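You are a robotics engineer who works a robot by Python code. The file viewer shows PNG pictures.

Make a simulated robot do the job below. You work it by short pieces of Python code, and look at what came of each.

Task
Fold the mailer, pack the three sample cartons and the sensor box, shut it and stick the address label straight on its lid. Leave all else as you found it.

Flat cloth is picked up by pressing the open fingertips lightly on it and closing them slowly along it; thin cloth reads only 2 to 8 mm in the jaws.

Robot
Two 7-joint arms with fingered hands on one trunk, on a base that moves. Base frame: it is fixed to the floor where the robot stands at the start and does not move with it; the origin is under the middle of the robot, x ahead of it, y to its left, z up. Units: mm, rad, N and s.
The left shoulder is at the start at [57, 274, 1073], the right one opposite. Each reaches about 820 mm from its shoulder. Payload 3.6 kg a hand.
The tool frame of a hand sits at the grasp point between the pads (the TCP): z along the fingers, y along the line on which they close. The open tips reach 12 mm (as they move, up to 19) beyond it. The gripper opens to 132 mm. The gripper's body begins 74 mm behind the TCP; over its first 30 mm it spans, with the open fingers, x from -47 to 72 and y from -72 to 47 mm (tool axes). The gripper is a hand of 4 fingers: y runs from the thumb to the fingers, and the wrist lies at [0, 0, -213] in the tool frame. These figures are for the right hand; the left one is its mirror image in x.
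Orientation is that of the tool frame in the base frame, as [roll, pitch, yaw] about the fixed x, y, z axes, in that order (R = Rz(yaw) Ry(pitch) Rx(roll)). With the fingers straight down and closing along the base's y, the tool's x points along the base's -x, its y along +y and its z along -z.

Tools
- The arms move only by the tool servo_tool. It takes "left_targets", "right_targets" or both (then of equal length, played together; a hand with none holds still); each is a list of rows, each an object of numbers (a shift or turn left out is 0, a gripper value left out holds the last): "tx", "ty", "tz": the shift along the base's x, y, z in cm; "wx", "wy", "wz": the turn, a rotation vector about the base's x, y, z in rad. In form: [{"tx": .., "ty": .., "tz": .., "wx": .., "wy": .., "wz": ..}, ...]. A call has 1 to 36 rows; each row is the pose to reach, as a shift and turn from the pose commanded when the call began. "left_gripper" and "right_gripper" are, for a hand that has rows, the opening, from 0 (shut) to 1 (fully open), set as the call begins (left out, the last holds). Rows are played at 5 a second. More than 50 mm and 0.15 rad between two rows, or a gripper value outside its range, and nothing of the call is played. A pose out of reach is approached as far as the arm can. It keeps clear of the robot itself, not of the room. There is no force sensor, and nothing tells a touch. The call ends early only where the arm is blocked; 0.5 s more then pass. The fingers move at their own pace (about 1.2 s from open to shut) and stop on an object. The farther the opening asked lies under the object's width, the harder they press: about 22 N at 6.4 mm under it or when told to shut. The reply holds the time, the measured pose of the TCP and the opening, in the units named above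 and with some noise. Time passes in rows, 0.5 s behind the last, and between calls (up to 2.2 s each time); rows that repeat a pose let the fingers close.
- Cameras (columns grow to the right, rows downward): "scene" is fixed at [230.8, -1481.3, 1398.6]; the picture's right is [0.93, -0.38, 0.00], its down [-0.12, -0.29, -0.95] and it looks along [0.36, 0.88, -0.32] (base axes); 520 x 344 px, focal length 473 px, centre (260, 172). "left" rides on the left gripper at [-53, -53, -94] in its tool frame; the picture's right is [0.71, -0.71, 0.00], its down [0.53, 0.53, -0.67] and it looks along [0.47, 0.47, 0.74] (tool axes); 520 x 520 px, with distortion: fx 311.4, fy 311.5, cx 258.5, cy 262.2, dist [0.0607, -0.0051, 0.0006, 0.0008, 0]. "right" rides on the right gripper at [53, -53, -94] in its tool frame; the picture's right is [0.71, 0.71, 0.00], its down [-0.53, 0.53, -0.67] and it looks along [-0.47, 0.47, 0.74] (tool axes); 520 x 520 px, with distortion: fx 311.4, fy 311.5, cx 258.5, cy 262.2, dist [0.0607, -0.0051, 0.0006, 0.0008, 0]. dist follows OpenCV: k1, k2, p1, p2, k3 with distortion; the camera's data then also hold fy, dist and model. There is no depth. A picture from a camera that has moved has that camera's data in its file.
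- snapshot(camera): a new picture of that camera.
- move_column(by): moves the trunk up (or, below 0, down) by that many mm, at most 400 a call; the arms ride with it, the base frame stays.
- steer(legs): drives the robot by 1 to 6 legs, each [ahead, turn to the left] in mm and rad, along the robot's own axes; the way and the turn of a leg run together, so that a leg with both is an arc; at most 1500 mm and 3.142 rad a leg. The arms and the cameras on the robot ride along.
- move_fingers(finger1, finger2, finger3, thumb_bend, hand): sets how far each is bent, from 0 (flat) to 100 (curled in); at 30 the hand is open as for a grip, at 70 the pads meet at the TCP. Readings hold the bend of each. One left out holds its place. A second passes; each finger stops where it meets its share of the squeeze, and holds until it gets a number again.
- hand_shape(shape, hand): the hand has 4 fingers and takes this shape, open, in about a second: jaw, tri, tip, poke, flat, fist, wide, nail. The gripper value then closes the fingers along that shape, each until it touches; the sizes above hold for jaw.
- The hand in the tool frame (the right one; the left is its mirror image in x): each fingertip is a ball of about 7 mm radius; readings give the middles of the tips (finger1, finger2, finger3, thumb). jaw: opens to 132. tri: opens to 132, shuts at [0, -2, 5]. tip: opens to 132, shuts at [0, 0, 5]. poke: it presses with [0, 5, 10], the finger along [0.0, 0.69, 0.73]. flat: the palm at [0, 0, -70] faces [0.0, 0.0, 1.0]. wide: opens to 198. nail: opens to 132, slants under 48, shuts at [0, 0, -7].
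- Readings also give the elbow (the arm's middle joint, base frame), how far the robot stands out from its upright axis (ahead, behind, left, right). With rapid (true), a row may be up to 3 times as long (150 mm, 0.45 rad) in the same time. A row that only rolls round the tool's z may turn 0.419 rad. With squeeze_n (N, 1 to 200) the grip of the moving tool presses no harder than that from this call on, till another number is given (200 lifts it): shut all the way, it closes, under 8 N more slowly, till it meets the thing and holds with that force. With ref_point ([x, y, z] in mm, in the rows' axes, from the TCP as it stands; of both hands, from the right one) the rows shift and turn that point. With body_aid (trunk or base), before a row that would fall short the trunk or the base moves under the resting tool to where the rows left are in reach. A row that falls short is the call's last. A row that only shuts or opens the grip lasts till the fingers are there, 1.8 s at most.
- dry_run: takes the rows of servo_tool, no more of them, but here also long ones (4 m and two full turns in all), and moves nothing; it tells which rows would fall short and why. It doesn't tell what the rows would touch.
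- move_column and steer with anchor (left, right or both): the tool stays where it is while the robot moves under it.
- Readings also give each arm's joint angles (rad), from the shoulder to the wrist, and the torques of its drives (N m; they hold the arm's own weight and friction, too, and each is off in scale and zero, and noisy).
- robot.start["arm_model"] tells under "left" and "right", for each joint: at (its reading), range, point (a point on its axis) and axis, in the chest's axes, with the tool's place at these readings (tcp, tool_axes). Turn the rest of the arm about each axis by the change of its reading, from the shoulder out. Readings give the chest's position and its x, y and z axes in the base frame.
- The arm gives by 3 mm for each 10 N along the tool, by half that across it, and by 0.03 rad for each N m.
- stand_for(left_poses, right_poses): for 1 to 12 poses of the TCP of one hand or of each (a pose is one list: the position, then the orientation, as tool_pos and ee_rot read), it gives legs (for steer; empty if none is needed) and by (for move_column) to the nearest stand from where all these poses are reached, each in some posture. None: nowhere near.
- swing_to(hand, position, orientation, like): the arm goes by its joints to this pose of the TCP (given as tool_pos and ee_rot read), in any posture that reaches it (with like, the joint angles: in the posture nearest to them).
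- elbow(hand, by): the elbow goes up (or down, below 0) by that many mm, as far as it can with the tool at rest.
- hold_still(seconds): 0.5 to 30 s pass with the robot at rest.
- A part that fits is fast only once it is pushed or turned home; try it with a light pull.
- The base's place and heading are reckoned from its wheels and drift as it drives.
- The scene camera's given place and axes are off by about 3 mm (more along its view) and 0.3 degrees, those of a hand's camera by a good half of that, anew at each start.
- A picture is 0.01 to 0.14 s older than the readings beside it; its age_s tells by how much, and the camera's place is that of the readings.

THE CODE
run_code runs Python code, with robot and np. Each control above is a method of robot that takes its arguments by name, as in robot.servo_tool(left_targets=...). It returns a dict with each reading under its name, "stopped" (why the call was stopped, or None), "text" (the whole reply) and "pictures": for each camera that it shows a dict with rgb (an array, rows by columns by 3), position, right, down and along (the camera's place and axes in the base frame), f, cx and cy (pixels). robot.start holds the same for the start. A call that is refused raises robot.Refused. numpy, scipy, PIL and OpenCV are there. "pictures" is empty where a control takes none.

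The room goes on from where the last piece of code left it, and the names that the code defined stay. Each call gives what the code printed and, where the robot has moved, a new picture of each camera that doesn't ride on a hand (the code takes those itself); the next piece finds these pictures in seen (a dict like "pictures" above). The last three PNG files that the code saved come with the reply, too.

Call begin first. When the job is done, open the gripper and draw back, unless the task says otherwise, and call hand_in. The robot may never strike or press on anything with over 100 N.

Request:
begin()

```text
The code runs in /workdir/runs/start0.
time_s: 0.0
left_tool_pos: [410.0, 89.7, 1120.8]
left_ee_rot: [-3.141, -0.002, -3.141]
left_grip_width: 132.0
left_shape: jaw
left_bend: [30.0, 30.0, 30.0, 30.0]
left_fingertips: [[-72.7, 0.4, 4.7], [0.7, 72.2, 4.7], [73.4, -0.1, 4.8], [-0.5, -73.0, 5.0]]
left_joint angles: [1.953, 0.716, -0.948, 1.518, -1.168, 2.011, -0.183]
left_joint torques: [11.08, 2.73, 4.49, -1.1, -0.12, -0.02, 0.11]
left_elbow: [335.0, 334.7, 1201.4]
right_tool_pos: [383.7, -293.8, 1057.9]
right_ee_rot: [-3.141, 0.0, -3.14]
right_grip_width: 132.0
right_shape: jaw
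right_bend: [30.0, 30.0, 30.0, 30.0]
right_fingertips: [[72.0, 0.0, 4.2], [-0.1, 72.4, 5.1], [-72.0, -0.1, 4.5], [-0.5, -73.8, 5.4]]
right_joint angles: [1.693, 1.379, -0.962, 1.953, -1.1, 1.901, 2.642]
right_joint torques: [10.13, 2.71, 5.16, -1.63, 0.03, 0.05, 0.15]
right_elbow: [232.9, -518.1, 1170.0]
trunk travel left (down, up): [-325.0, 351.0]
robot x, y, heading: [-0.3, -2.2, 0.004]
stands out: [490.0, 257.0, 407.0, 583.0]
chest position: [17.6, -0.7, 1048.8]
chest axes: [[0.9969, -0.0001, -0.0788], [0.0001, 1.0, 0.0], [0.0788, 0.0, 0.9969]]
at 0 s; pictures: scene
```

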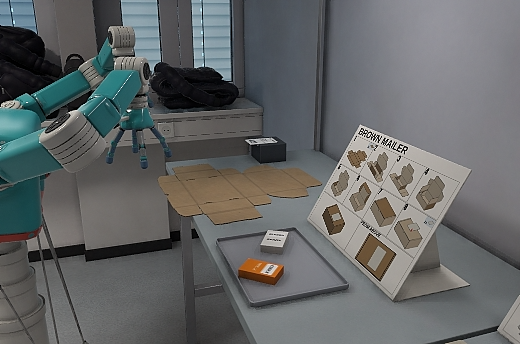

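```python
from PIL import Image
import cv2, json
print(robot.start.keys())
print(robot.start['text'] if 'text' in robot.start else '')
print(json.dumps(robot.start['arm_model'],default=str))
s=robot.start['pictures']['scene']
Image.fromarray(s['rgb']).resize((1560,1032),Image.LANCZOS).save('scene.png')
for c in ['left','right']:
    r=robot.snapshot(camera=c)
    p=r['pictures'][c]
    print({k:v for k,v in p.items() if k!='rgb'})
    Image.fromarray(p['rgb']).resize((1040,1040),Image.LANCZOS).save(c+'.png')
```

```text
dict_keys(['stopped', 'text', 'time_s', 'left_tool_pos', 'left_ee_rot', 'left_grip_width', 'left_shape', 'left_bend', 'left_fingertips', 'left_joint angles', 'left_joint torques', 'left_elbow', 'right_tool_pos', 'right_ee_rot', 'right_grip_width', 'right_shape', 'right_bend', 'right_fingertips', 'right_joint angles', 'right_joint torques', 'right_elbow', 'trunk travel left (down, up)', 'robot x, y, heading', 'stands out', 'chest position', 'chest axes', 'pictures', 'arm_model'])
time_s: 0.0
left_tool_pos: [410.0, 89.7, 1120.8]
left_ee_rot: [-3.141, -0.002, -3.141]
left_grip_width: 132.0
left_shape: jaw
left_bend: [30.0, 30.0, 30.0, 30.0]
left_fingertips: [[-72.7, 0.4, 4.7], [0.7, 72.2, 4.7], [73.4, -0.1, 4.8], [-0.5, -73.0, 5.0]]
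left_joint angles: [1.953, 0.716, -0.948, 1.518, -1.168, 2.011, -0.183]
left_joint torques: [11.08, 2.73, 4.49, -1.1, -0.12, -0.02, 0.11]
left_elbow: [335.0, 334.7, 1201.4]
right_tool_pos: [383.7, -293.8, 1057.9]
right_ee_rot: [-3.141, 0.0, -3.14]
right_grip_width: 132.0
right_shape: jaw
right_bend: [30.0, 30.0, 30.0, 30.0]
right_fingertips: [[72.0, 0.0, 4.2], [-0.1, 72.4, 5.1], [-72.0, -0.1, 4.5], [-0.5, -73.8, 5.4]]
right_joint angles: [1.693, 1.379, -0.962, 1.953, -1.1, 1.901, 2.642]
right_joint torques: [10.13, 2.71, 5.16, -1.63, 0.03, 0.05, 0.15]
right_elbow: [232.9, -518.1, 1170.0]
trunk travel left (down, up): [-325.0, 351.0]
robot x, y, heading: [-0.3, -2.2, 0.004]
stands out: [490.0, 257.0, 407.0, 583.0]
chest position: [17.6, -0.7, 1048.8]
chest axes: [[0.9969, -0.0001, -0.0788], [0.0001, 1.0, 0.0], [0.0788, 0.0, 0.9969]]
{"left": {"at": [1.95337, 0.71541, -0.94754, 1.51826, -1.16728, 2.01079, -0.18309], "range": [[-1.15192, 2.96706], [-0.40143, 2.56563], [-2.56563, 2.56563], [0.03491, 2.51327], [-2.86234, 2.86234], [-2.00713, 2.00713], [-3.00197, 3.00197]], "point": [[18.9, 214.6, 1.4], [37.5, 274.5, 27.8], [116.9, 301.1, 69.6], [304.7, 336.8, 179.2], [341.3, 264.5, 231.9], [366.8, 90.3, 317.6], [371.2, 90.3, 262.7]], "axis": [[0.0003, -0.9553, -0.2955], [-0.3741, -0.2741, 0.8859], [-0.8484, -0.2845, -0.4464], [0.5223, -0.3136, -0.793], [-0.1302, 0.8897, -0.4375], [0.9802, 0.182, 0.0785], [-0.0798, -0.0002, 0.9968]], "slides": [false, false, false, false, false, false, false], "tcp": [383.8, 90.3, 105.3], "tool_axes": [[-0.9968, 0.0001, -0.0798], [0.0001, 1.0, 0.0002], [0.0798, 0.0002, -0.9968]]}, "right": {"at": [1.69279, 1.37881, -0.9622, 1.95267, -1.10043, 1.89979, 2.64243], "range": [[-1.15192, 2.96706], [-0.40143, 2.56563], [-2.56563, 2.56563], [0.03491,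 2.51327], [-2.86234, 2.86234], [-2.00713, 2.00713], [-3.00197, 3.00197]], "point": [[18.9, -214.6, 1.4], [38.8, -275.9, 23.0], [82.7, -353.1, 52.6], [203.9, -516.9, 136.5], [263.0, -456.5, 183.6], [346.5, -293.8, 253.6], [350.8, -293.8, 198.8]], "axis": [[-0.0003, -0.9553, 0.2955], [0.1225, -0.2934, -0.9481], [0.4686, -0.825, 0.3158], [-0.6007, -0.0355, 0.7987], [0.4265, 0.8308, 0.3576], [-0.875, 0.4791, -0.0694], [0.0789, -0.0003, -0.9969]], "slides": [false, false, false, false, false, false, false], "tcp": [363.3, -293.9, 41.4], "tool_axes": [[-0.9969, 0.0004, -0.0789], [0.0004, 1.0, -0.0002], [0.0789, -0.0003, -0.9969]]}}
{'position': array([ 462.3,   35.5, 1213.5]), 'right': array([-7.080e-01, -7.062e-01, -4.000e-04]), 'down': array([-0.5254,  0.5265,  0.6685]), 'along': array([-0.4718,  0.4735, -0.7437]), 'f': 311.4, 'cx': 258.5, 'cy': 262.2, 'fy': 311.5, 'dist': array([ 0.0607, -0.0051,  0.0006,  0.0008,  0.    ]), 'model': 'radial', 'age_s': 0.03}
{'position': array([ 331.9, -349. , 1153.2]), 'right': array([-7.071e-01,  7.071e-01,  1.000e-04]), 'down': array([0.5269, 0.5268, 0.6669]), 'along': array([ 0.4716,  0.4716, -0.7451]), 'f': 311.4, 'cx': 258.5, 'cy': 262.2, 'fy': 311.5, 'dist': array([ 0.0607, -0.0051,  0.0006,  0.0008,  0.    ]), 'model': 'radial', 'age_s': 0.043}
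at 0 s; pictures: scene.png, left.png, right.png
```

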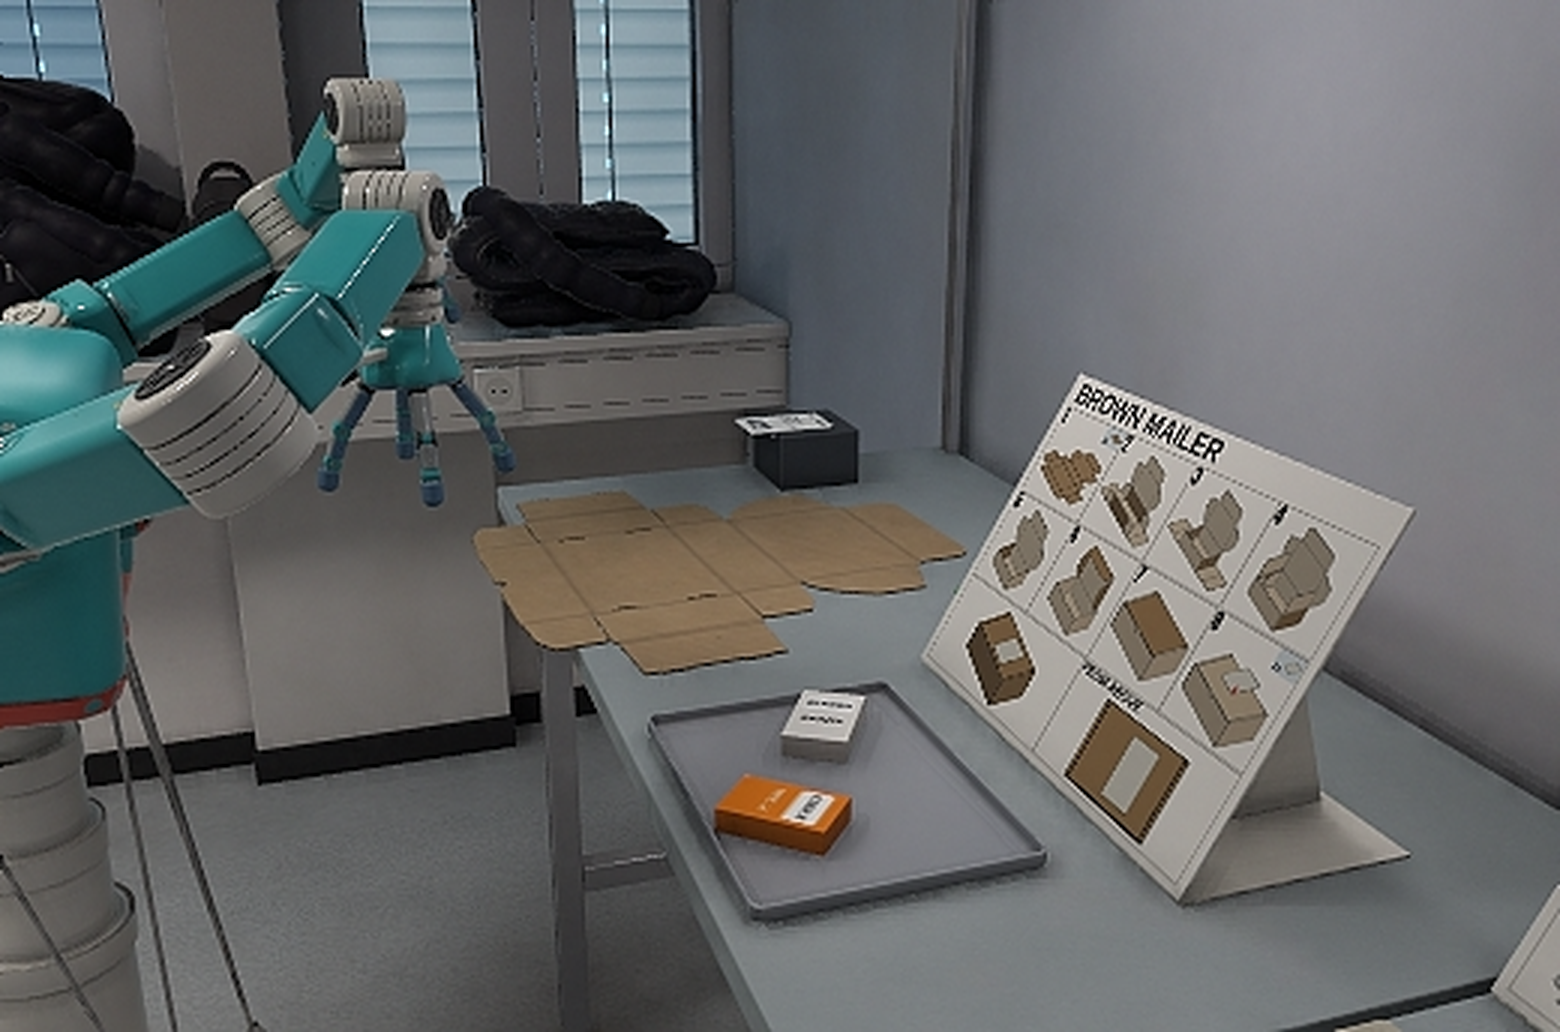

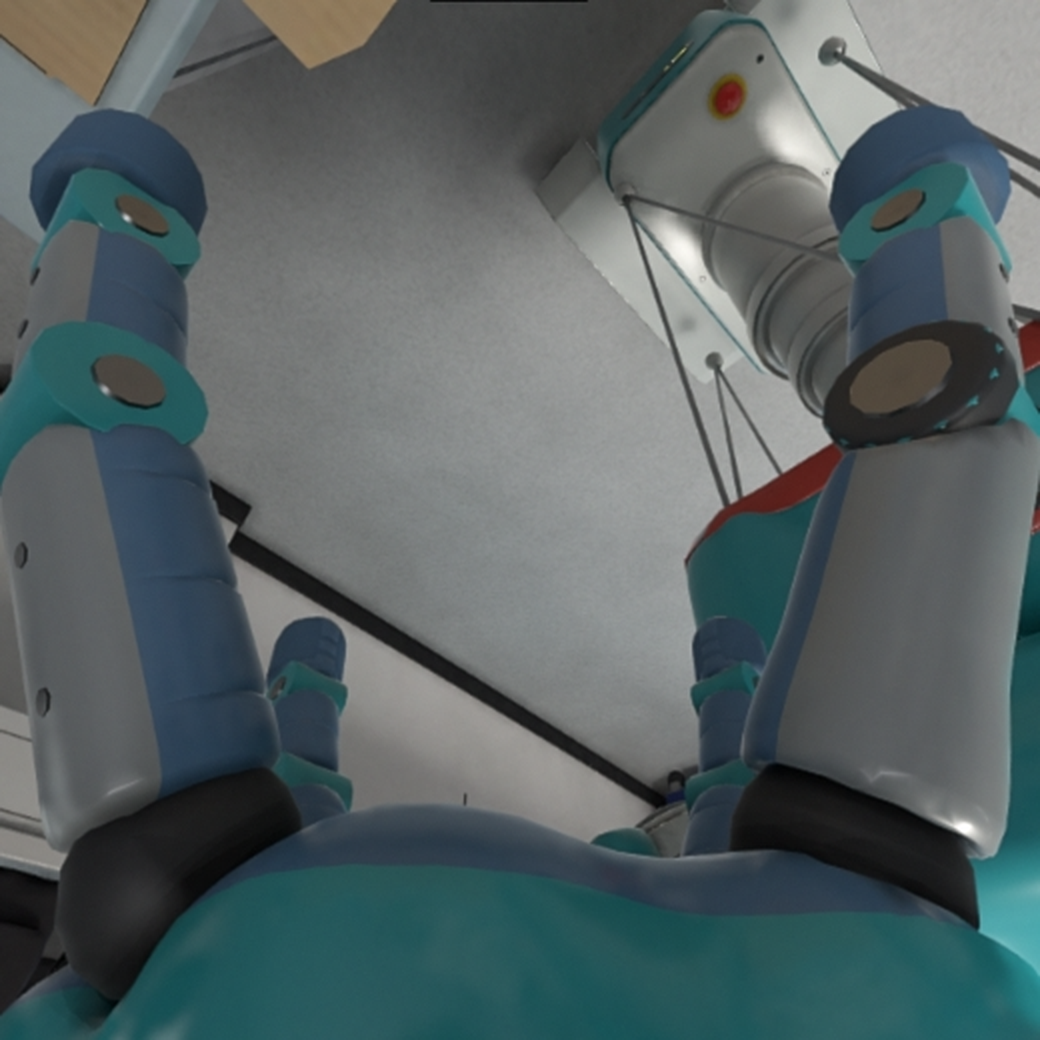

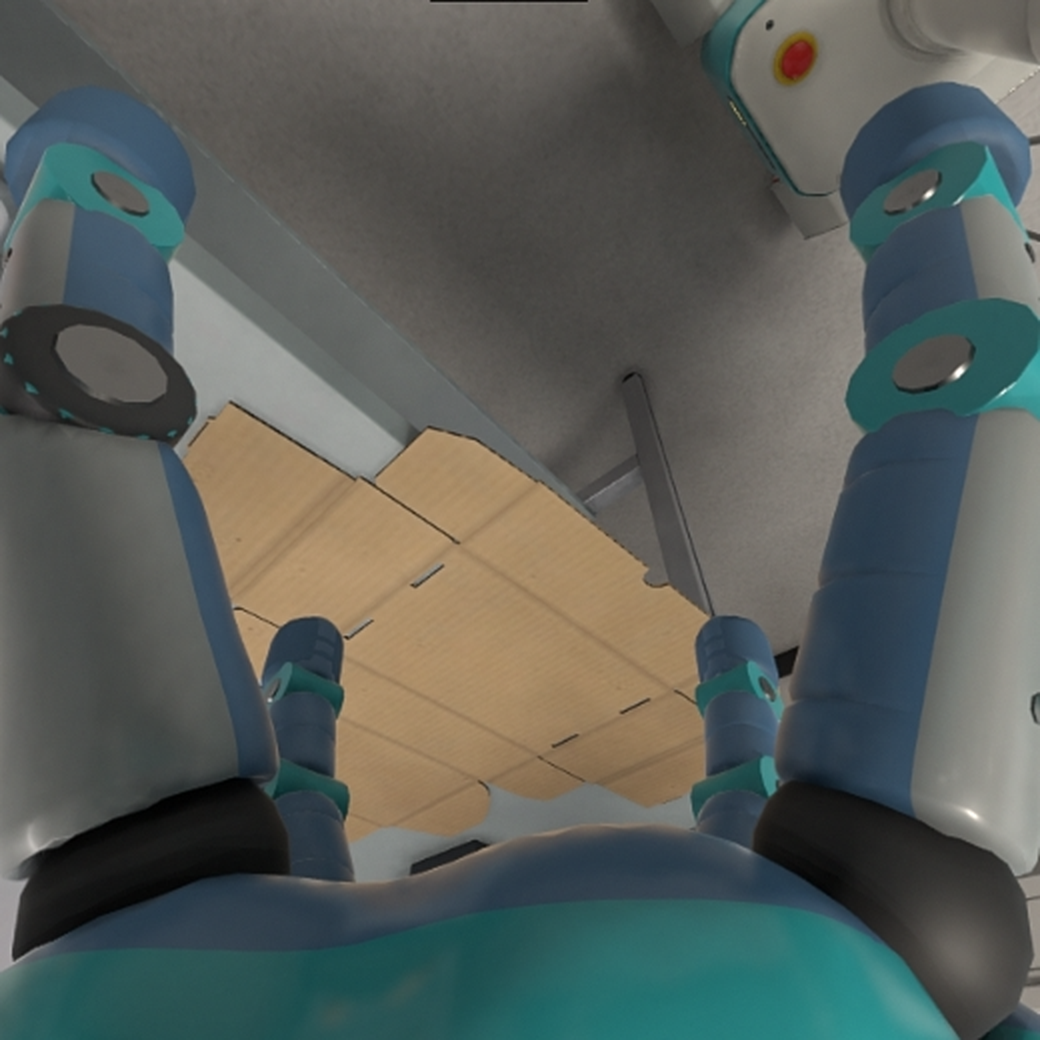

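```python
from scipy.spatial.transform import Rotation as Rot
import time
np.set_printoptions(precision=1,suppress=True,linewidth=160)
def Kd(p):
    K=np.array([[p['f'],0,p['cx']],[0,p.get('fy',p['f']),p['cy']],[0,0,1.]])
    d=np.array(p['dist'],float) if p.get('dist') is not None else np.zeros(5)
    return K,d
def Rc(p):
    M=np.array([p['right'],p['down'],p['along']],float).T
    u,_,vt=np.linalg.svd(M); return u@vt
def ray(p,uv):
    K,d=Kd(p)
    n=cv2.undistortPoints(np.array([[uv]],float),K,d)[0,0]
    v=Rc(p)@np.array([n[0],n[1],1]); return np.array(p['position'],float),v/np.linalg.norm(v)
def onz(p,uv,z):
    o,v=ray(p,uv); return o+v*(z-o[2])/v[2]
def onplane(p,uv,p0,n):
    o,v=ray(p,uv); n=np.array(n,float); return o+v*((np.array(p0)-o)@n)/(v@n)
def proj(p,X):
    K,d=Kd(p); X=np.atleast_2d(np.array(X,float))
    Xc=(X-np.array(p['position']))@Rc(p)
    uv,_=cv2.projectPoints(Xc.reshape(-1,1,3),np.zeros(3),np.zeros(3),K,d)
    return uv.reshape(-1,2)
def tri(obs):
    A=np.zeros((3,3));b=np.zeros(3)
    rs=[ray(p,uv) for p,uv in obs]
    for o,v in rs:
        M=np.eye(3)-np.outer(v,v);A+=M;b+=M@o
    X=np.linalg.solve(A,b)
    return X,[float(np.linalg.norm(np.cross(X-o,v))) for o,v in rs]
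S0=robot.start['pictures']['scene']
R0=robot.snapshot(camera='right')['pictures']['right']
L0=robot.snapshot(camera='left')['pictures']['left']
print({k:v for k,v in S0.items() if k!='rgb'})
for a,b in [((645/3,673/3),(231/2,402/2)),((597/3,611/3),(459/2,543/2)),((498/3,582/3),(655/2,582/2)),((625/3,607/3),(428/2,575/2))]:
    print(tri([(S0,a),(R0,b)]))
```

```text
{'position': array([  230.8, -1481.3,  1398.6]), 'right': array([ 0.9, -0.4,  0. ]), 'down': array([-0.1, -0.3, -0.9]), 'along': array([ 0.4,  0.9, -0.3]), 'f': 472.6, 'cx': 260.0, 'cy': 172.0, 'age_s': 0.1}
(array([ 568.9, -332.2,  849.2]), [2.2156313754319115, 2.215631375431915])
(array([ 565.4, -171.4,  848. ]), [0.5400403451609906, 0.540040345160792])
(array([491.6, -48.7, 848.3]), [2.2794168122247465, 2.279416812224527])
(array([ 598.2, -168.8,  849.4]), [3.130548509389257, 3.130548509389339])
at 0 s; pictures: none, as the robot has not moved
```

```python
for n,uv in dict(b1=(922,660),b2=(1183,900),tr1=(650,722),tr2=(885,688),tr3=(1045,860),tr4=(755,915),lab=(780,487),lab2=(858,483),tabc=(500,487),tabf=(950,450),tabe=(753,1030),white=(815,750),orange=(780,835),other=(1495,995)).items():
    print(n,onz(S0,(uv[0]/3,uv[1]/3),847))
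ST={}
def upd(r):
    global ST
    ST.update({k:v for k,v in r.items() if k not in('pictures','text')})
    return r
upd(robot.start)
def Rof(h): return Rot.from_euler('xyz',ST[h+'_ee_rot']).as_matrix()
def Pof(h): return np.array(ST[h+'_tool_pos'],float)
CAMP={'left':np.array([-53,-53,-94.]),'right':np.array([53,-53,-94.])}
CAMR={}
for h,p in (('left',L0),('right',R0)):
    CAMR[h]=Rof(h).T@Rc(p); CAMP[h]=Rof(h).T@(p['position']-Pof(h))
    print(h,CAMP[h]); print(np.round(CAMR[h],3).tolist())
def look(h,campos,target,downhint):
    a=np.array(target,float)-campos;a/=np.linalg.norm(a)
    d=np.array(downhint,float);d-=a*(d@a);d/=np.linalg.norm(d)
    C=np.array([np.cross(d,a),d,a]).T
    R=C@CAMR[h].T
    return np.array(campos)-R@CAMP[h],R
def eul(R): return Rot.from_matrix(R).as_euler('xyz').tolist()
print(robot.dry_run.__doc__)
```

```text
b1 [ 817.3 -401.6  847. ]
b2 [ 797.4 -818.2  847. ]
tr1 [ 542.3 -427.4  847. ]
tr2 [ 758.  -443.1  847. ]
tr3 [ 737.8 -740.3  847. ]
tr4 [ 522.7 -724.5  847. ]
lab [900.6 154.3 847. ]
lab2 [1002.4  131.7  847. ]
tabc [562.3 292.8 847. ]
tabf [1191.6  226.1  847. ]
tabe [ 479.5 -832.   847. ]
white [ 652.6 -527.2  847. ]
orange [ 576.2 -637.9  847. ]
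other [ 910.1 -973.4  847. ]
left [-52.1 -54.3 -92.8]
[[0.708, 0.526, 0.47], [-0.706, 0.526, 0.474], [0.002, -0.668, 0.744]]
right [ 51.9 -55.2 -95.3]
[[0.706, -0.528, -0.472], [0.708, 0.526, 0.471], [-0.0, -0.667, 0.745]]
None
at 0 s; pictures: none, as the robot has not moved
```

```python
CMD={h:(Pof(h),Rof(h)) for h in('left','right')}
def sync(h=None):
    for k in ([h] if h else ['left','right']): CMD[k]=(Pof(k),Rof(k))
def interp(p0,R0_,p1,R1,n):
    rv=Rot.from_matrix(R1@R0_.T).as_rotvec()
    return [(p0+(p1-p0)*t,Rot.from_rotvec(rv*t).as_matrix()@R0_) for t in np.arange(1,n+1)/n]
def nsteps(p0,R0_,p1,R1,v,w):
    a=np.linalg.norm(Rot.from_matrix(R1@R0_.T).as_rotvec())
    return max(1,int(np.ceil(np.linalg.norm(p1-p0)/v-1e-6)),int(np.ceil(a/w-1e-6)))
def torows(h,poses):
    p0,R0_=CMD[h]; out=[]
    for p,R in poses:
        d=(p-p0)/10; w=Rot.from_matrix(R@R0_.T).as_rotvec()
        out.append(dict(tx=float(d[0]),ty=float(d[1]),tz=float(d[2]),wx=float(w[0]),wy=float(w[1]),wz=float(w[2])))
    return out
def plan(wps,v=35,w=0.12):
    # wps: dict hand -> list of (p,R); same length
    hs=list(wps); cur={h:CMD[h] for h in hs}; out={h:[] for h in hs}
    for i in range(len(wps[hs[0]])):
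        tg={h:(np.array(wps[h][i][0],float) if wps[h][i][0] is not None else cur[h][0], wps[h][i][1] if wps[h][i][1] is not None else cur[h][1]) for h in hs}
        n=max(nsteps(*cur[h],*tg[h],v,w) for h in hs)
        for h in hs: out[h]+=interp(*cur[h],*tg[h],n); cur[h]=tg[h]
    return out
def play(ps,grip=None,quiet=False,**kw):
    hs=list(ps); N=len(ps[hs[0]]); r=None
    for i in range(0,N,36):
        a=dict(kw)
        for h in hs:
            a[h+'_targets']=torows(h,ps[h][i:i+36])
            if grip and h in grip and i==0: a[h+'_gripper']=float(grip[h])
        r=upd(robot.servo_tool(**a))
        if r['stopped']:
            print('STOPPED',r['stopped']); 
            for h in hs: sync(h)
            break
        for h in hs: CMD[h]=ps[h][i:i+36][-1]
    if not quiet:
        for h in hs: print(h,'at',Pof(h),'err',Pof(h)-CMD[h][0],'rerr',np.round(Rot.from_matrix(Rof(h)@CMD[h][1].T).as_rotvec()*1000),'w',ST[h+'_grip_width'])
    return r
def mv(h,p=None,R=None,v=35,w=0.12,grip=None,**kw):
    return play(plan({h:[(p,R)]},v,w),None if grip is None else {h:grip},**kw)
def path(h,wps,v=35,w=0.12,grip=None,**kw):
    return play(plan({h:wps},v,w),None if grip is None else {h:grip},**kw)
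def dry(h,wps):
    wps=[(np.array(p,float),R) for p,R in wps]
    r=robot.dry_run(**{h+'_targets':torows(h,wps)}); print(r['text']); return r
PIC={}
def snap(c,name=None,scale=2,rot=0,crop=None,save=True):
    r=upd(robot.snapshot(camera=c)); p=r['pictures'][c]
    name=name or c; PIC[name]=p
    if save: show(p,name,scale,rot,crop)
    return p
def show(p,name,scale=2,rot=0,crop=None):
    im=Image.fromarray(p['rgb'])
    if crop: im=im.crop(crop)
    im=im.resize((int(im.width*scale),int(im.height*scale)),Image.LANCZOS)
    if rot: im=im.rotate(rot,expand=True)
    im.save(name+'.png')
p,R=look('right',np.array([560,-600,1170.]),[880,-612,1070],[0,0,1])
print(p,R)
dry('right',[(p,R)])
```

```text
[ 673.8 -601.9 1126.9] [[-0.6  0.6  0.5]
 [ 0.7  0.7 -0. ]
 [-0.4  0.4 -0.9]]
right hand would fall short: row 1 (row 1: the arm is stretched; short by 66.0 mm and 0.14 rad; no clear posture reaches the last pose from here; it does with the base 100.0 mm ahead and 0.0 to the left and the trunk moved by 150.0; it does with the tool turned by [-0.017, -0.524, 0.0] rad about the base axes; with body_aid the robot looks for a place from which the rows are in reach)
right fingertips at the last pose, as now bent (base frame): [[634.0, -550.0, 1099.0], [721.0, -553.0, 1151.0], [717.0, -655.0, 1151.0], [629.0, -652.0, 1098.0]]
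at 0 s; pictures: scene
```

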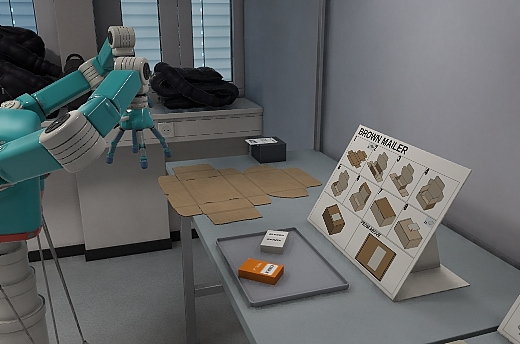

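```python
for cp,tg,dh in [([560,-600,1130.],[880,-612,1060],[0,0,1]),([520,-560,1080.],[880,-612,1060],[0,0,1]),([580,-600,1130.],[880,-560,985],[0,1,0]),([580,-600,1130.],[880,-660,985],[0,-1,0]),([580,-600,1130.],[880,-612,920],[0,0,-1])]:
    p,R=look('right',np.array(cp),tg,dh)
    print(p,R[:,2].round(2).tolist())
    dry('right',[(p,R)])
```

```text
[ 677.1 -602.  1097. ] [0.58, -0.02, -0.81]
right hand would fall short: row 1 (row 1: the arm is stretched; short by 33.0 mm and 0.07 rad; the last pose is in reach with the trunk moved by 150.0 mm; with body_aid the robot looks for a place from which the rows are in reach)
right fingertips at the last pose, as now bent (base frame): [[640.0, -550.0, 1065.0], [722.0, -553.0, 1125.0], [718.0, -655.0, 1125.0], [635.0, -652.0, 1065.0]]
[ 640.  -574.9 1066.2] [0.7, -0.1, -0.71]
every row is in reach
right fingertips at the last pose, as now bent (base frame): [[614.0, -520.0, 1029.0], [685.0, -530.0, 1101.0], [671.0, -631.0, 1101.0], [599.0, -621.0, 1028.0]]
[ 688.3 -592.7 1075. ] [0.74, -0.57, -0.36]
every row is in reach
right fingertips at the last pose, as now bent (base frame): [[643.0, -637.0, 1042.0], [695.0, -554.0, 1017.0], [739.0, -554.0, 1108.0], [687.0, -638.0, 1135.0]]
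[ 689.8 -614.5 1079.6] [0.77, 0.52, -0.37]
right hand would fall short: row 1 (row 1: the arm is stretched; short by 122.0 mm and 0.611 rad; no clear posture reaches the last pose from here; it does with the base 200.0 mm ahead and 0.0 to the left; with body_aid the robot looks for a place from which the rows are in reach)
right fingertips at the last pose, as now bent (base frame): [[691.0, -569.0, 1137.0], [739.0, -655.0, 1114.0], [695.0, -655.0, 1022.0], [646.0, -568.0, 1045.0]]
[ 683.5 -606.5 1066.3] [0.99, -0.04, 0.12]
right hand would fall short: row 1 (row 1: joint 5 at its end (1 is at the shoulder); short by 94.0 mm and 0.576 rad; another posture of the arm reaches the last pose; with body_aid the robot looks for a place from which the rows are in reach)
right fingertips at the last pose, as now bent (base frame): [[679.0, -657.0, 1119.0], [692.0, -658.0, 1018.0], [696.0, -556.0, 1018.0], [683.0, -555.0, 1120.0]]
at 0 s; pictures: scene
```

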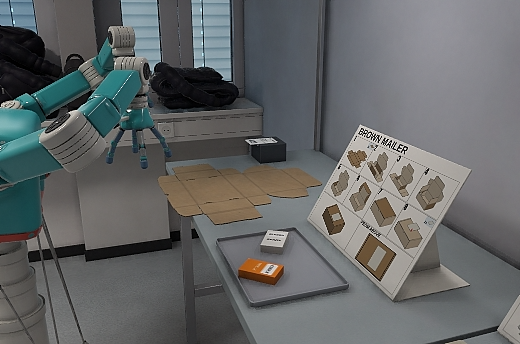

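```python
upd(robot.hand_shape(shape='wide',hand='right'))
p,R=look('right',np.array([530,-570,1090.]),[880,-612,1060],[0,0,1])
mv('right',p,R)
snap('right','b1',scale=2.5,rot=180);
```

```text
right at [ 649.7 -583.1 1073.5] err [-0.2 -1.1  1. ] rerr [0. 2. 0.] w 195.5
at 4 s; pictures: scene, b1.png
```

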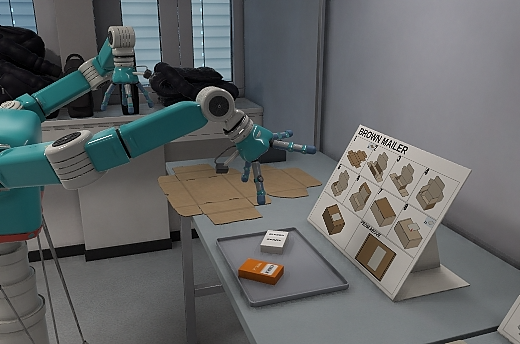

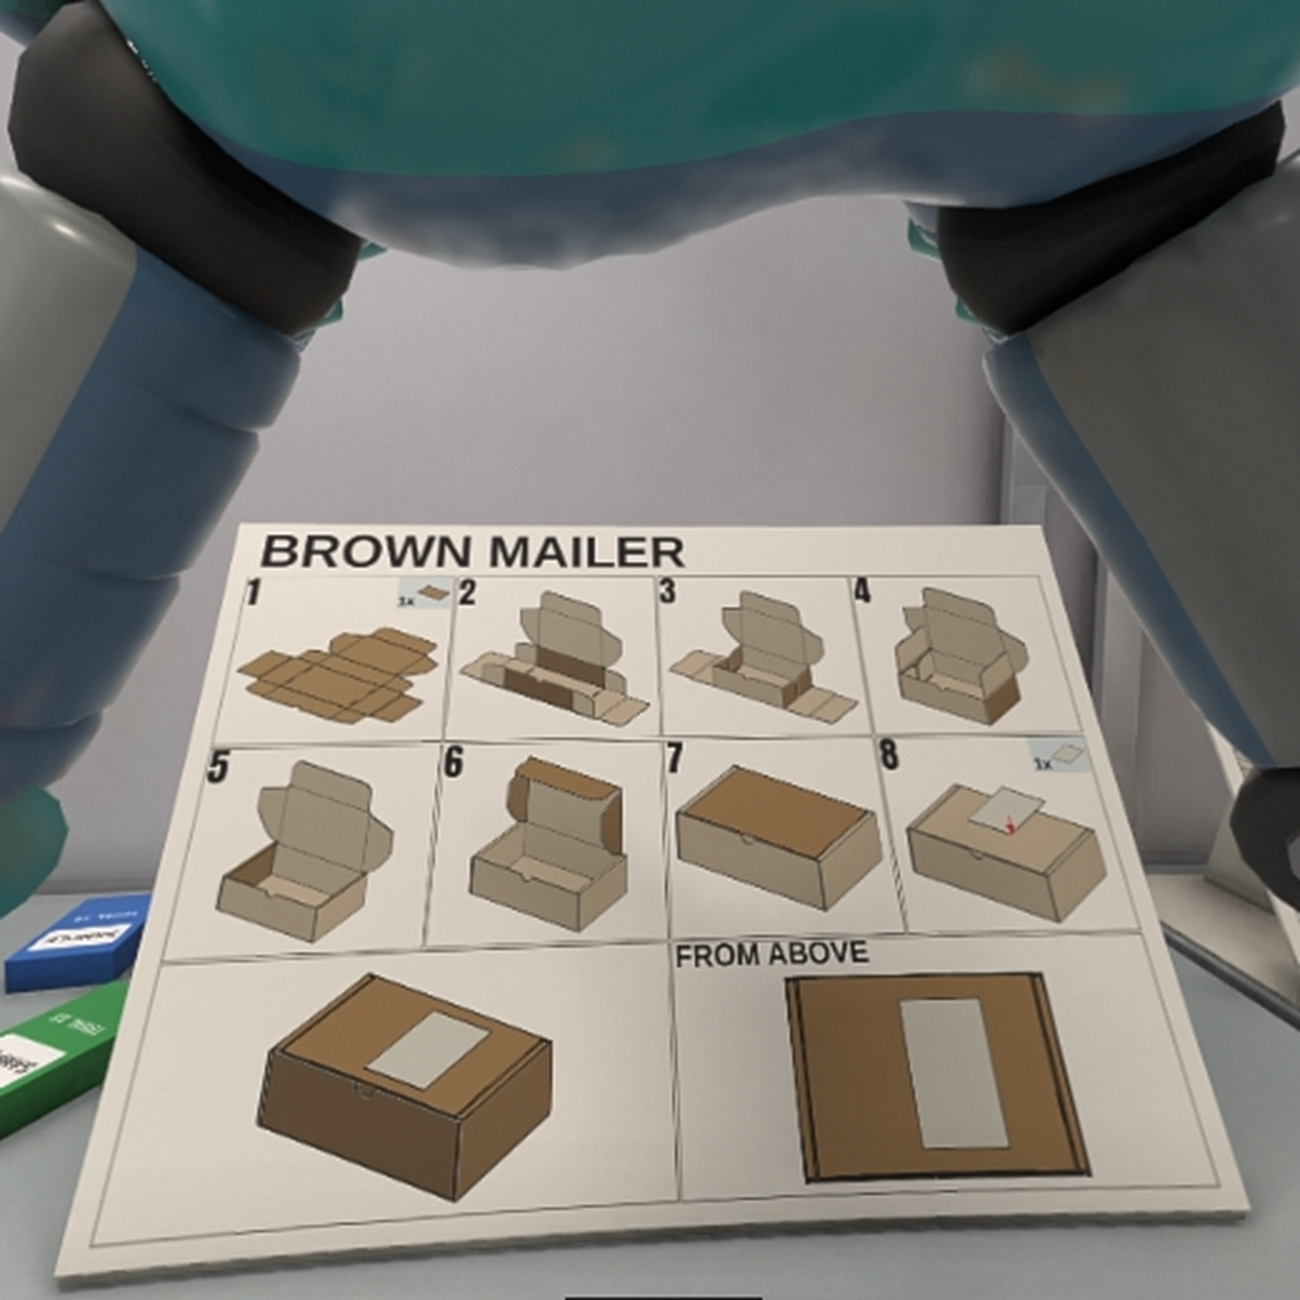

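```python
p=PIC['b1']
im=Image.fromarray(p['rgb']).rotate(180)
im.crop((80,225,280,385)).resize((1600,1280),Image.LANCZOS).save('z1.png')
im.crop((255,225,465,385)).resize((1680,1280),Image.LANCZOS).save('z2.png')
```

```text
at 4 s; pictures: z1.png, z2.png
```

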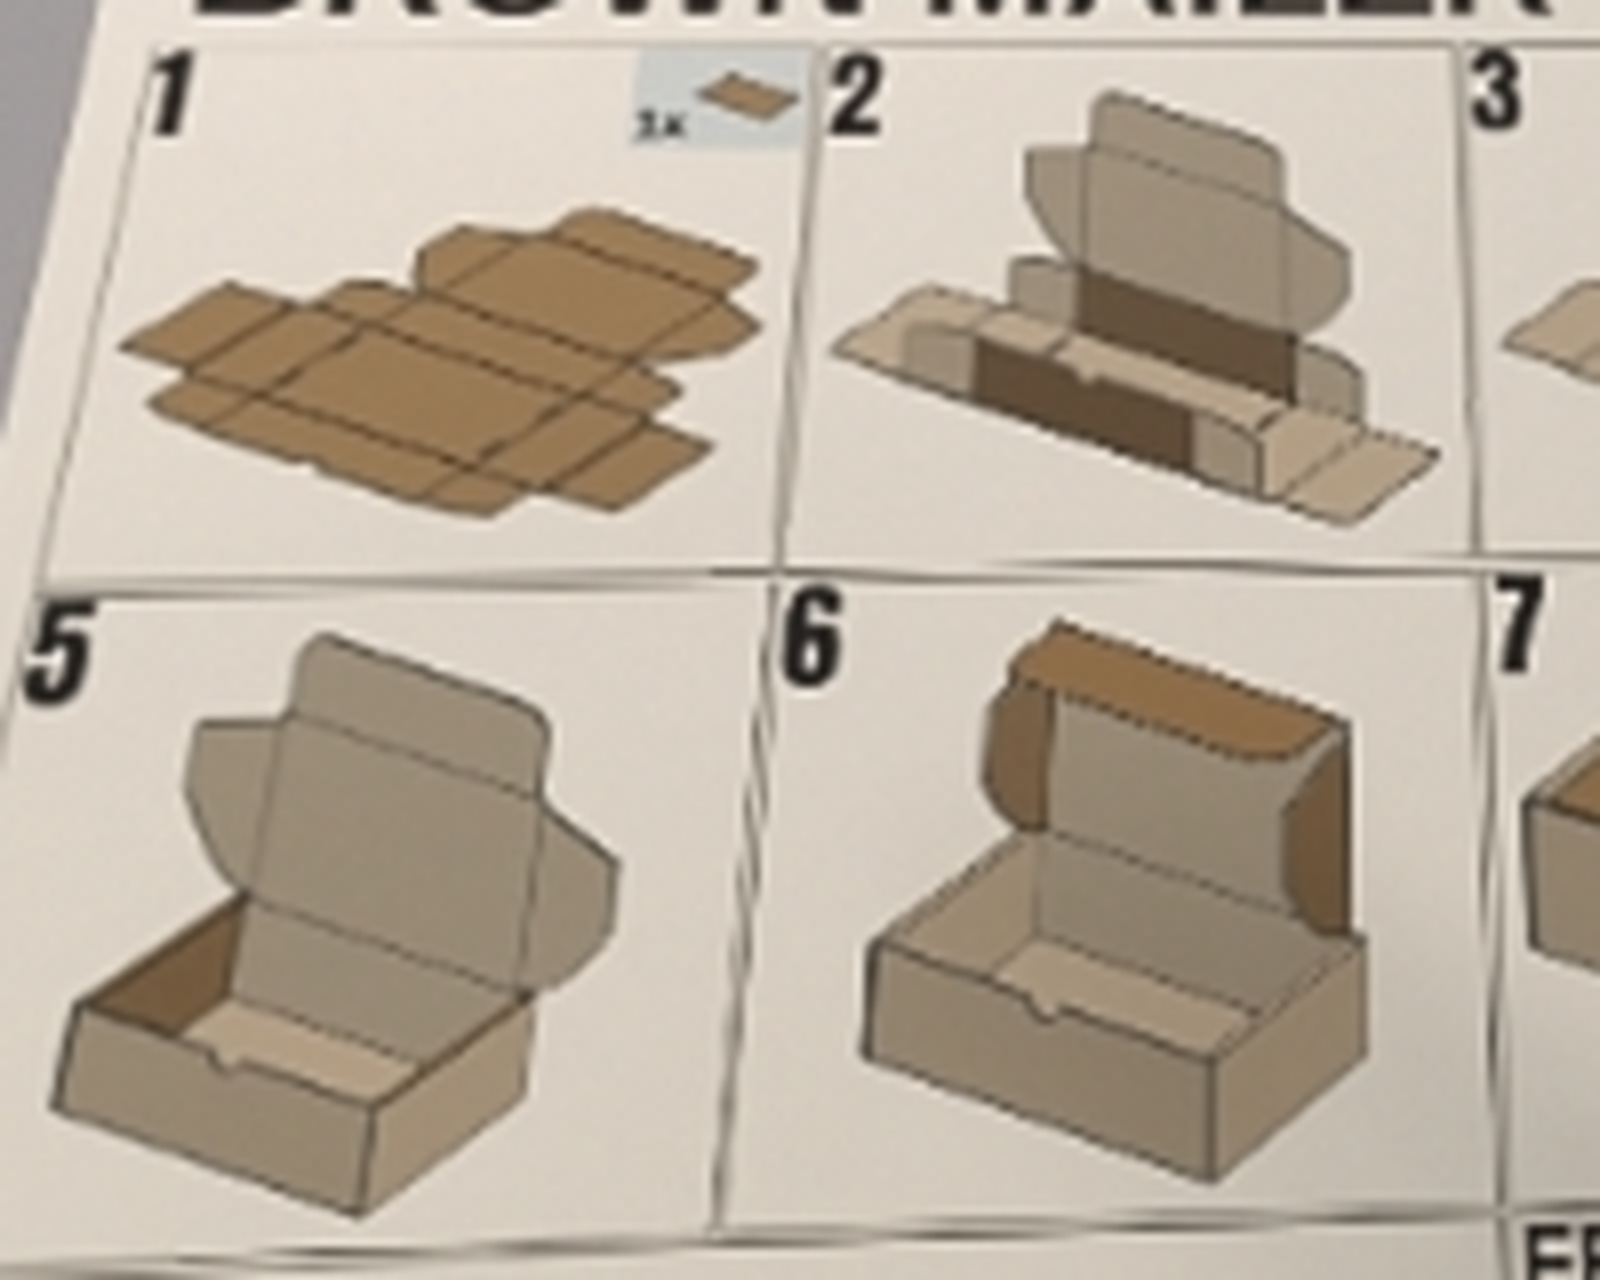

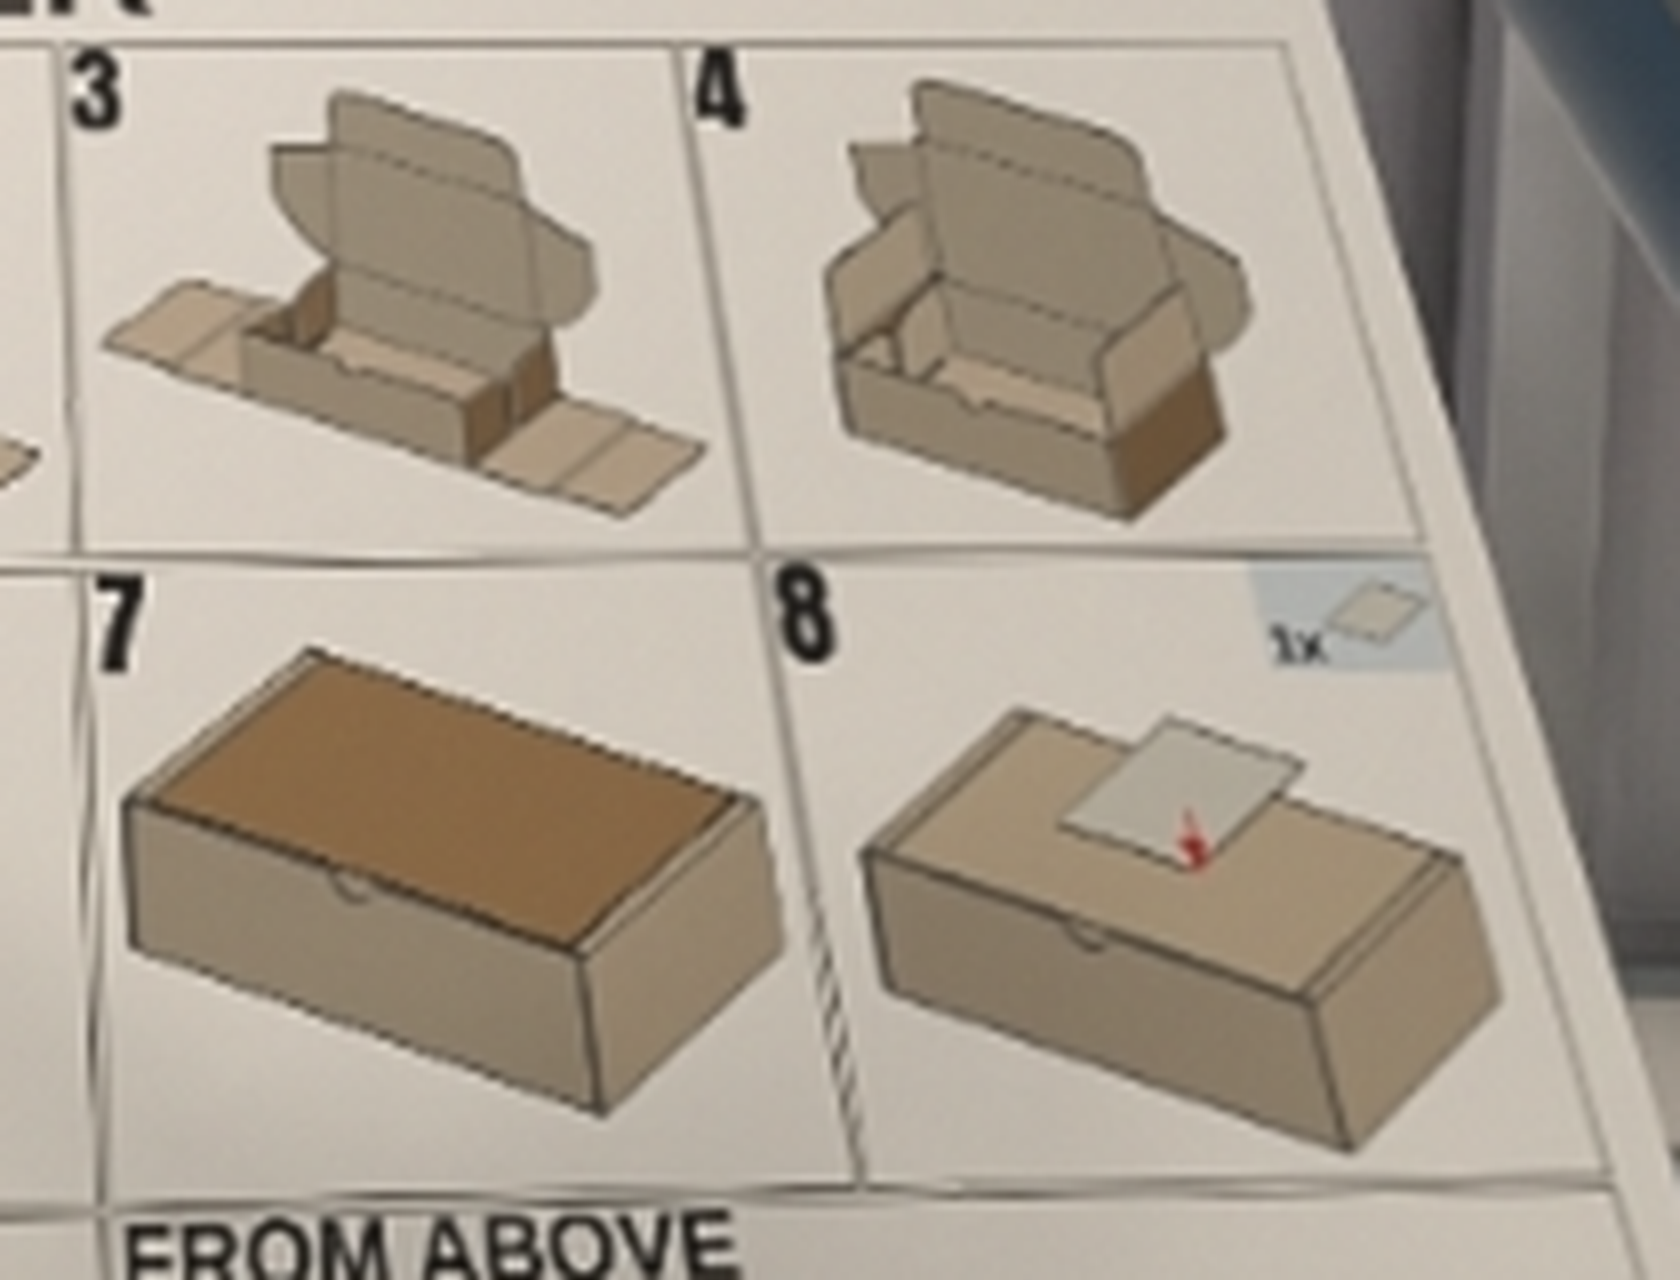

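```python
r=upd(robot.move_column(by=180)); print(r['text']); sync()
p,R=look('right',np.array([480,-640,1280.]),[900,-900,1050],[0,0,1])
dry('right',[(p,R)])
p,R=look('right',np.array([560,-300,1300.]),[900,-300,1000],[0,0,1])
dry('right',[(p,R)])
p,R=look('left',np.array([560,150,1300.]),[900,100,1000],[0,0,1])
dry('left',[(p,R)])
```

```text
time_s: 7.1
left_tool_pos: [409.3, 90.7, 1298.1]
left_ee_rot: [-3.141, -0.004, -3.141]
left_grip_width: 132.0
left_shape: jaw
left_bend: [30.0, 30.0, 30.0, 30.0]
left_fingertips: [[-72.7, 0.4, 4.7], [0.7, 72.2, 4.7], [73.4, -0.1, 4.8], [-0.5, -73.0, 5.0]]
left_joint angles: [1.885, 0.682, -0.96, 1.459, -1.197, 2.011, -0.239]
left_joint torques: [11.81, 2.87, 4.8, -1.35, -0.07, 0.09, 0.05]
left_elbow: [320.9, 333.1, 1383.1]
right_tool_pos: [648.6, -582.8, 1253.0]
right_ee_rot: [2.558, 0.506, 2.085]
right_grip_width: 195.8
right_shape: wide
right_bend: [0.0, 0.0, 0.0, 2.0]
right_fingertips: [[104.2, 0.5, -17.9], [0.0, 104.2, -18.6], [-104.1, 0.4, -17.9], [-1.1, -105.3, -18.7]]
right_joint angles: [1.424, 1.271, -0.904, 0.878, -1.712, 1.204, 2.391]
right_joint torques: [13.61, 5.12, 4.57, 0.86, -0.02, -0.4, 0.11]
right_elbow: [239.4, -516.2, 1304.6]
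trunk travel left (down, up): [-505.0, 171.0]
robot x, y, heading: [-0.3, -2.2, 0.004]
stands out: [709.0, 257.0, 404.0, 672.0]
chest position: [2.6, -1.1, 1227.2]
chest axes: [[0.9999, -0.0001, -0.0107], [0.0001, 1.0, 0.0], [0.0107, 0.0, 0.9999]]
right hand would fall short: row 1 (row 1: the arm is stretched; short by 24.0 mm and 0.087 rad; the last pose is in reach with the trunk moved by 50.0 mm; with body_aid the robot looks for a place from which the rows are in reach)
right fingertips at the last pose, as now bent (base frame): [[548.0, -592.0, 1211.0], [663.0, -663.0, 1269.0], [585.0, -788.0, 1269.0], [469.0, -717.0, 1212.0]]
every row is in reach
right fingertips at the last pose, as now bent (base frame): [[572.0, -223.0, 1225.0], [718.0, -223.0, 1242.0], [717.0, -371.0, 1242.0], [570.0, -371.0, 1226.0]]
left hand would fall short: row 1 (row 1: joint 7 at its end (1 is at the shoulder); short by 48.0 mm and 0.454 rad; the last pose is in reach with the trunk moved by 100.0 mm; with body_aid the robot looks for a place from which the rows are in reach)
left fingertips at the last pose, as now bent (base frame): [[586.0, 92.0, 1210.0], [688.0, 77.0, 1222.0], [703.0, 179.0, 1222.0], [601.0, 194.0, 1210.0]]
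at 7 s; pictures: scene
```

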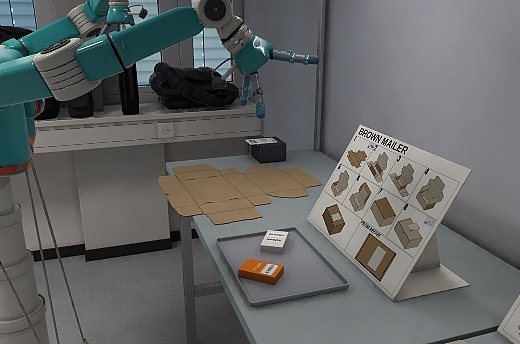

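```python
p,R=look('right',np.array([450,-620,1260.]),[900,-920,1020],[0,0,1])
mv('right',p,R); snap('right','v1',2,180)
p,R=look('right',np.array([560,-300,1300.]),[900,-300,1000],[0,0,1])
mv('right',p,R); snap('right','v2',2,180);
```

```text
right at [ 541.1 -679.6 1204.3] err [-0.2 -1.6  0.1] rerr [ 4. -4. -8.] w 195.9
right at [ 643.1 -296.8 1215.8] err [-3.2  0.8  1.6] rerr [-1. -3. -9.] w 195.9
at 12 s; pictures: scene, v1.png, v2.png
```

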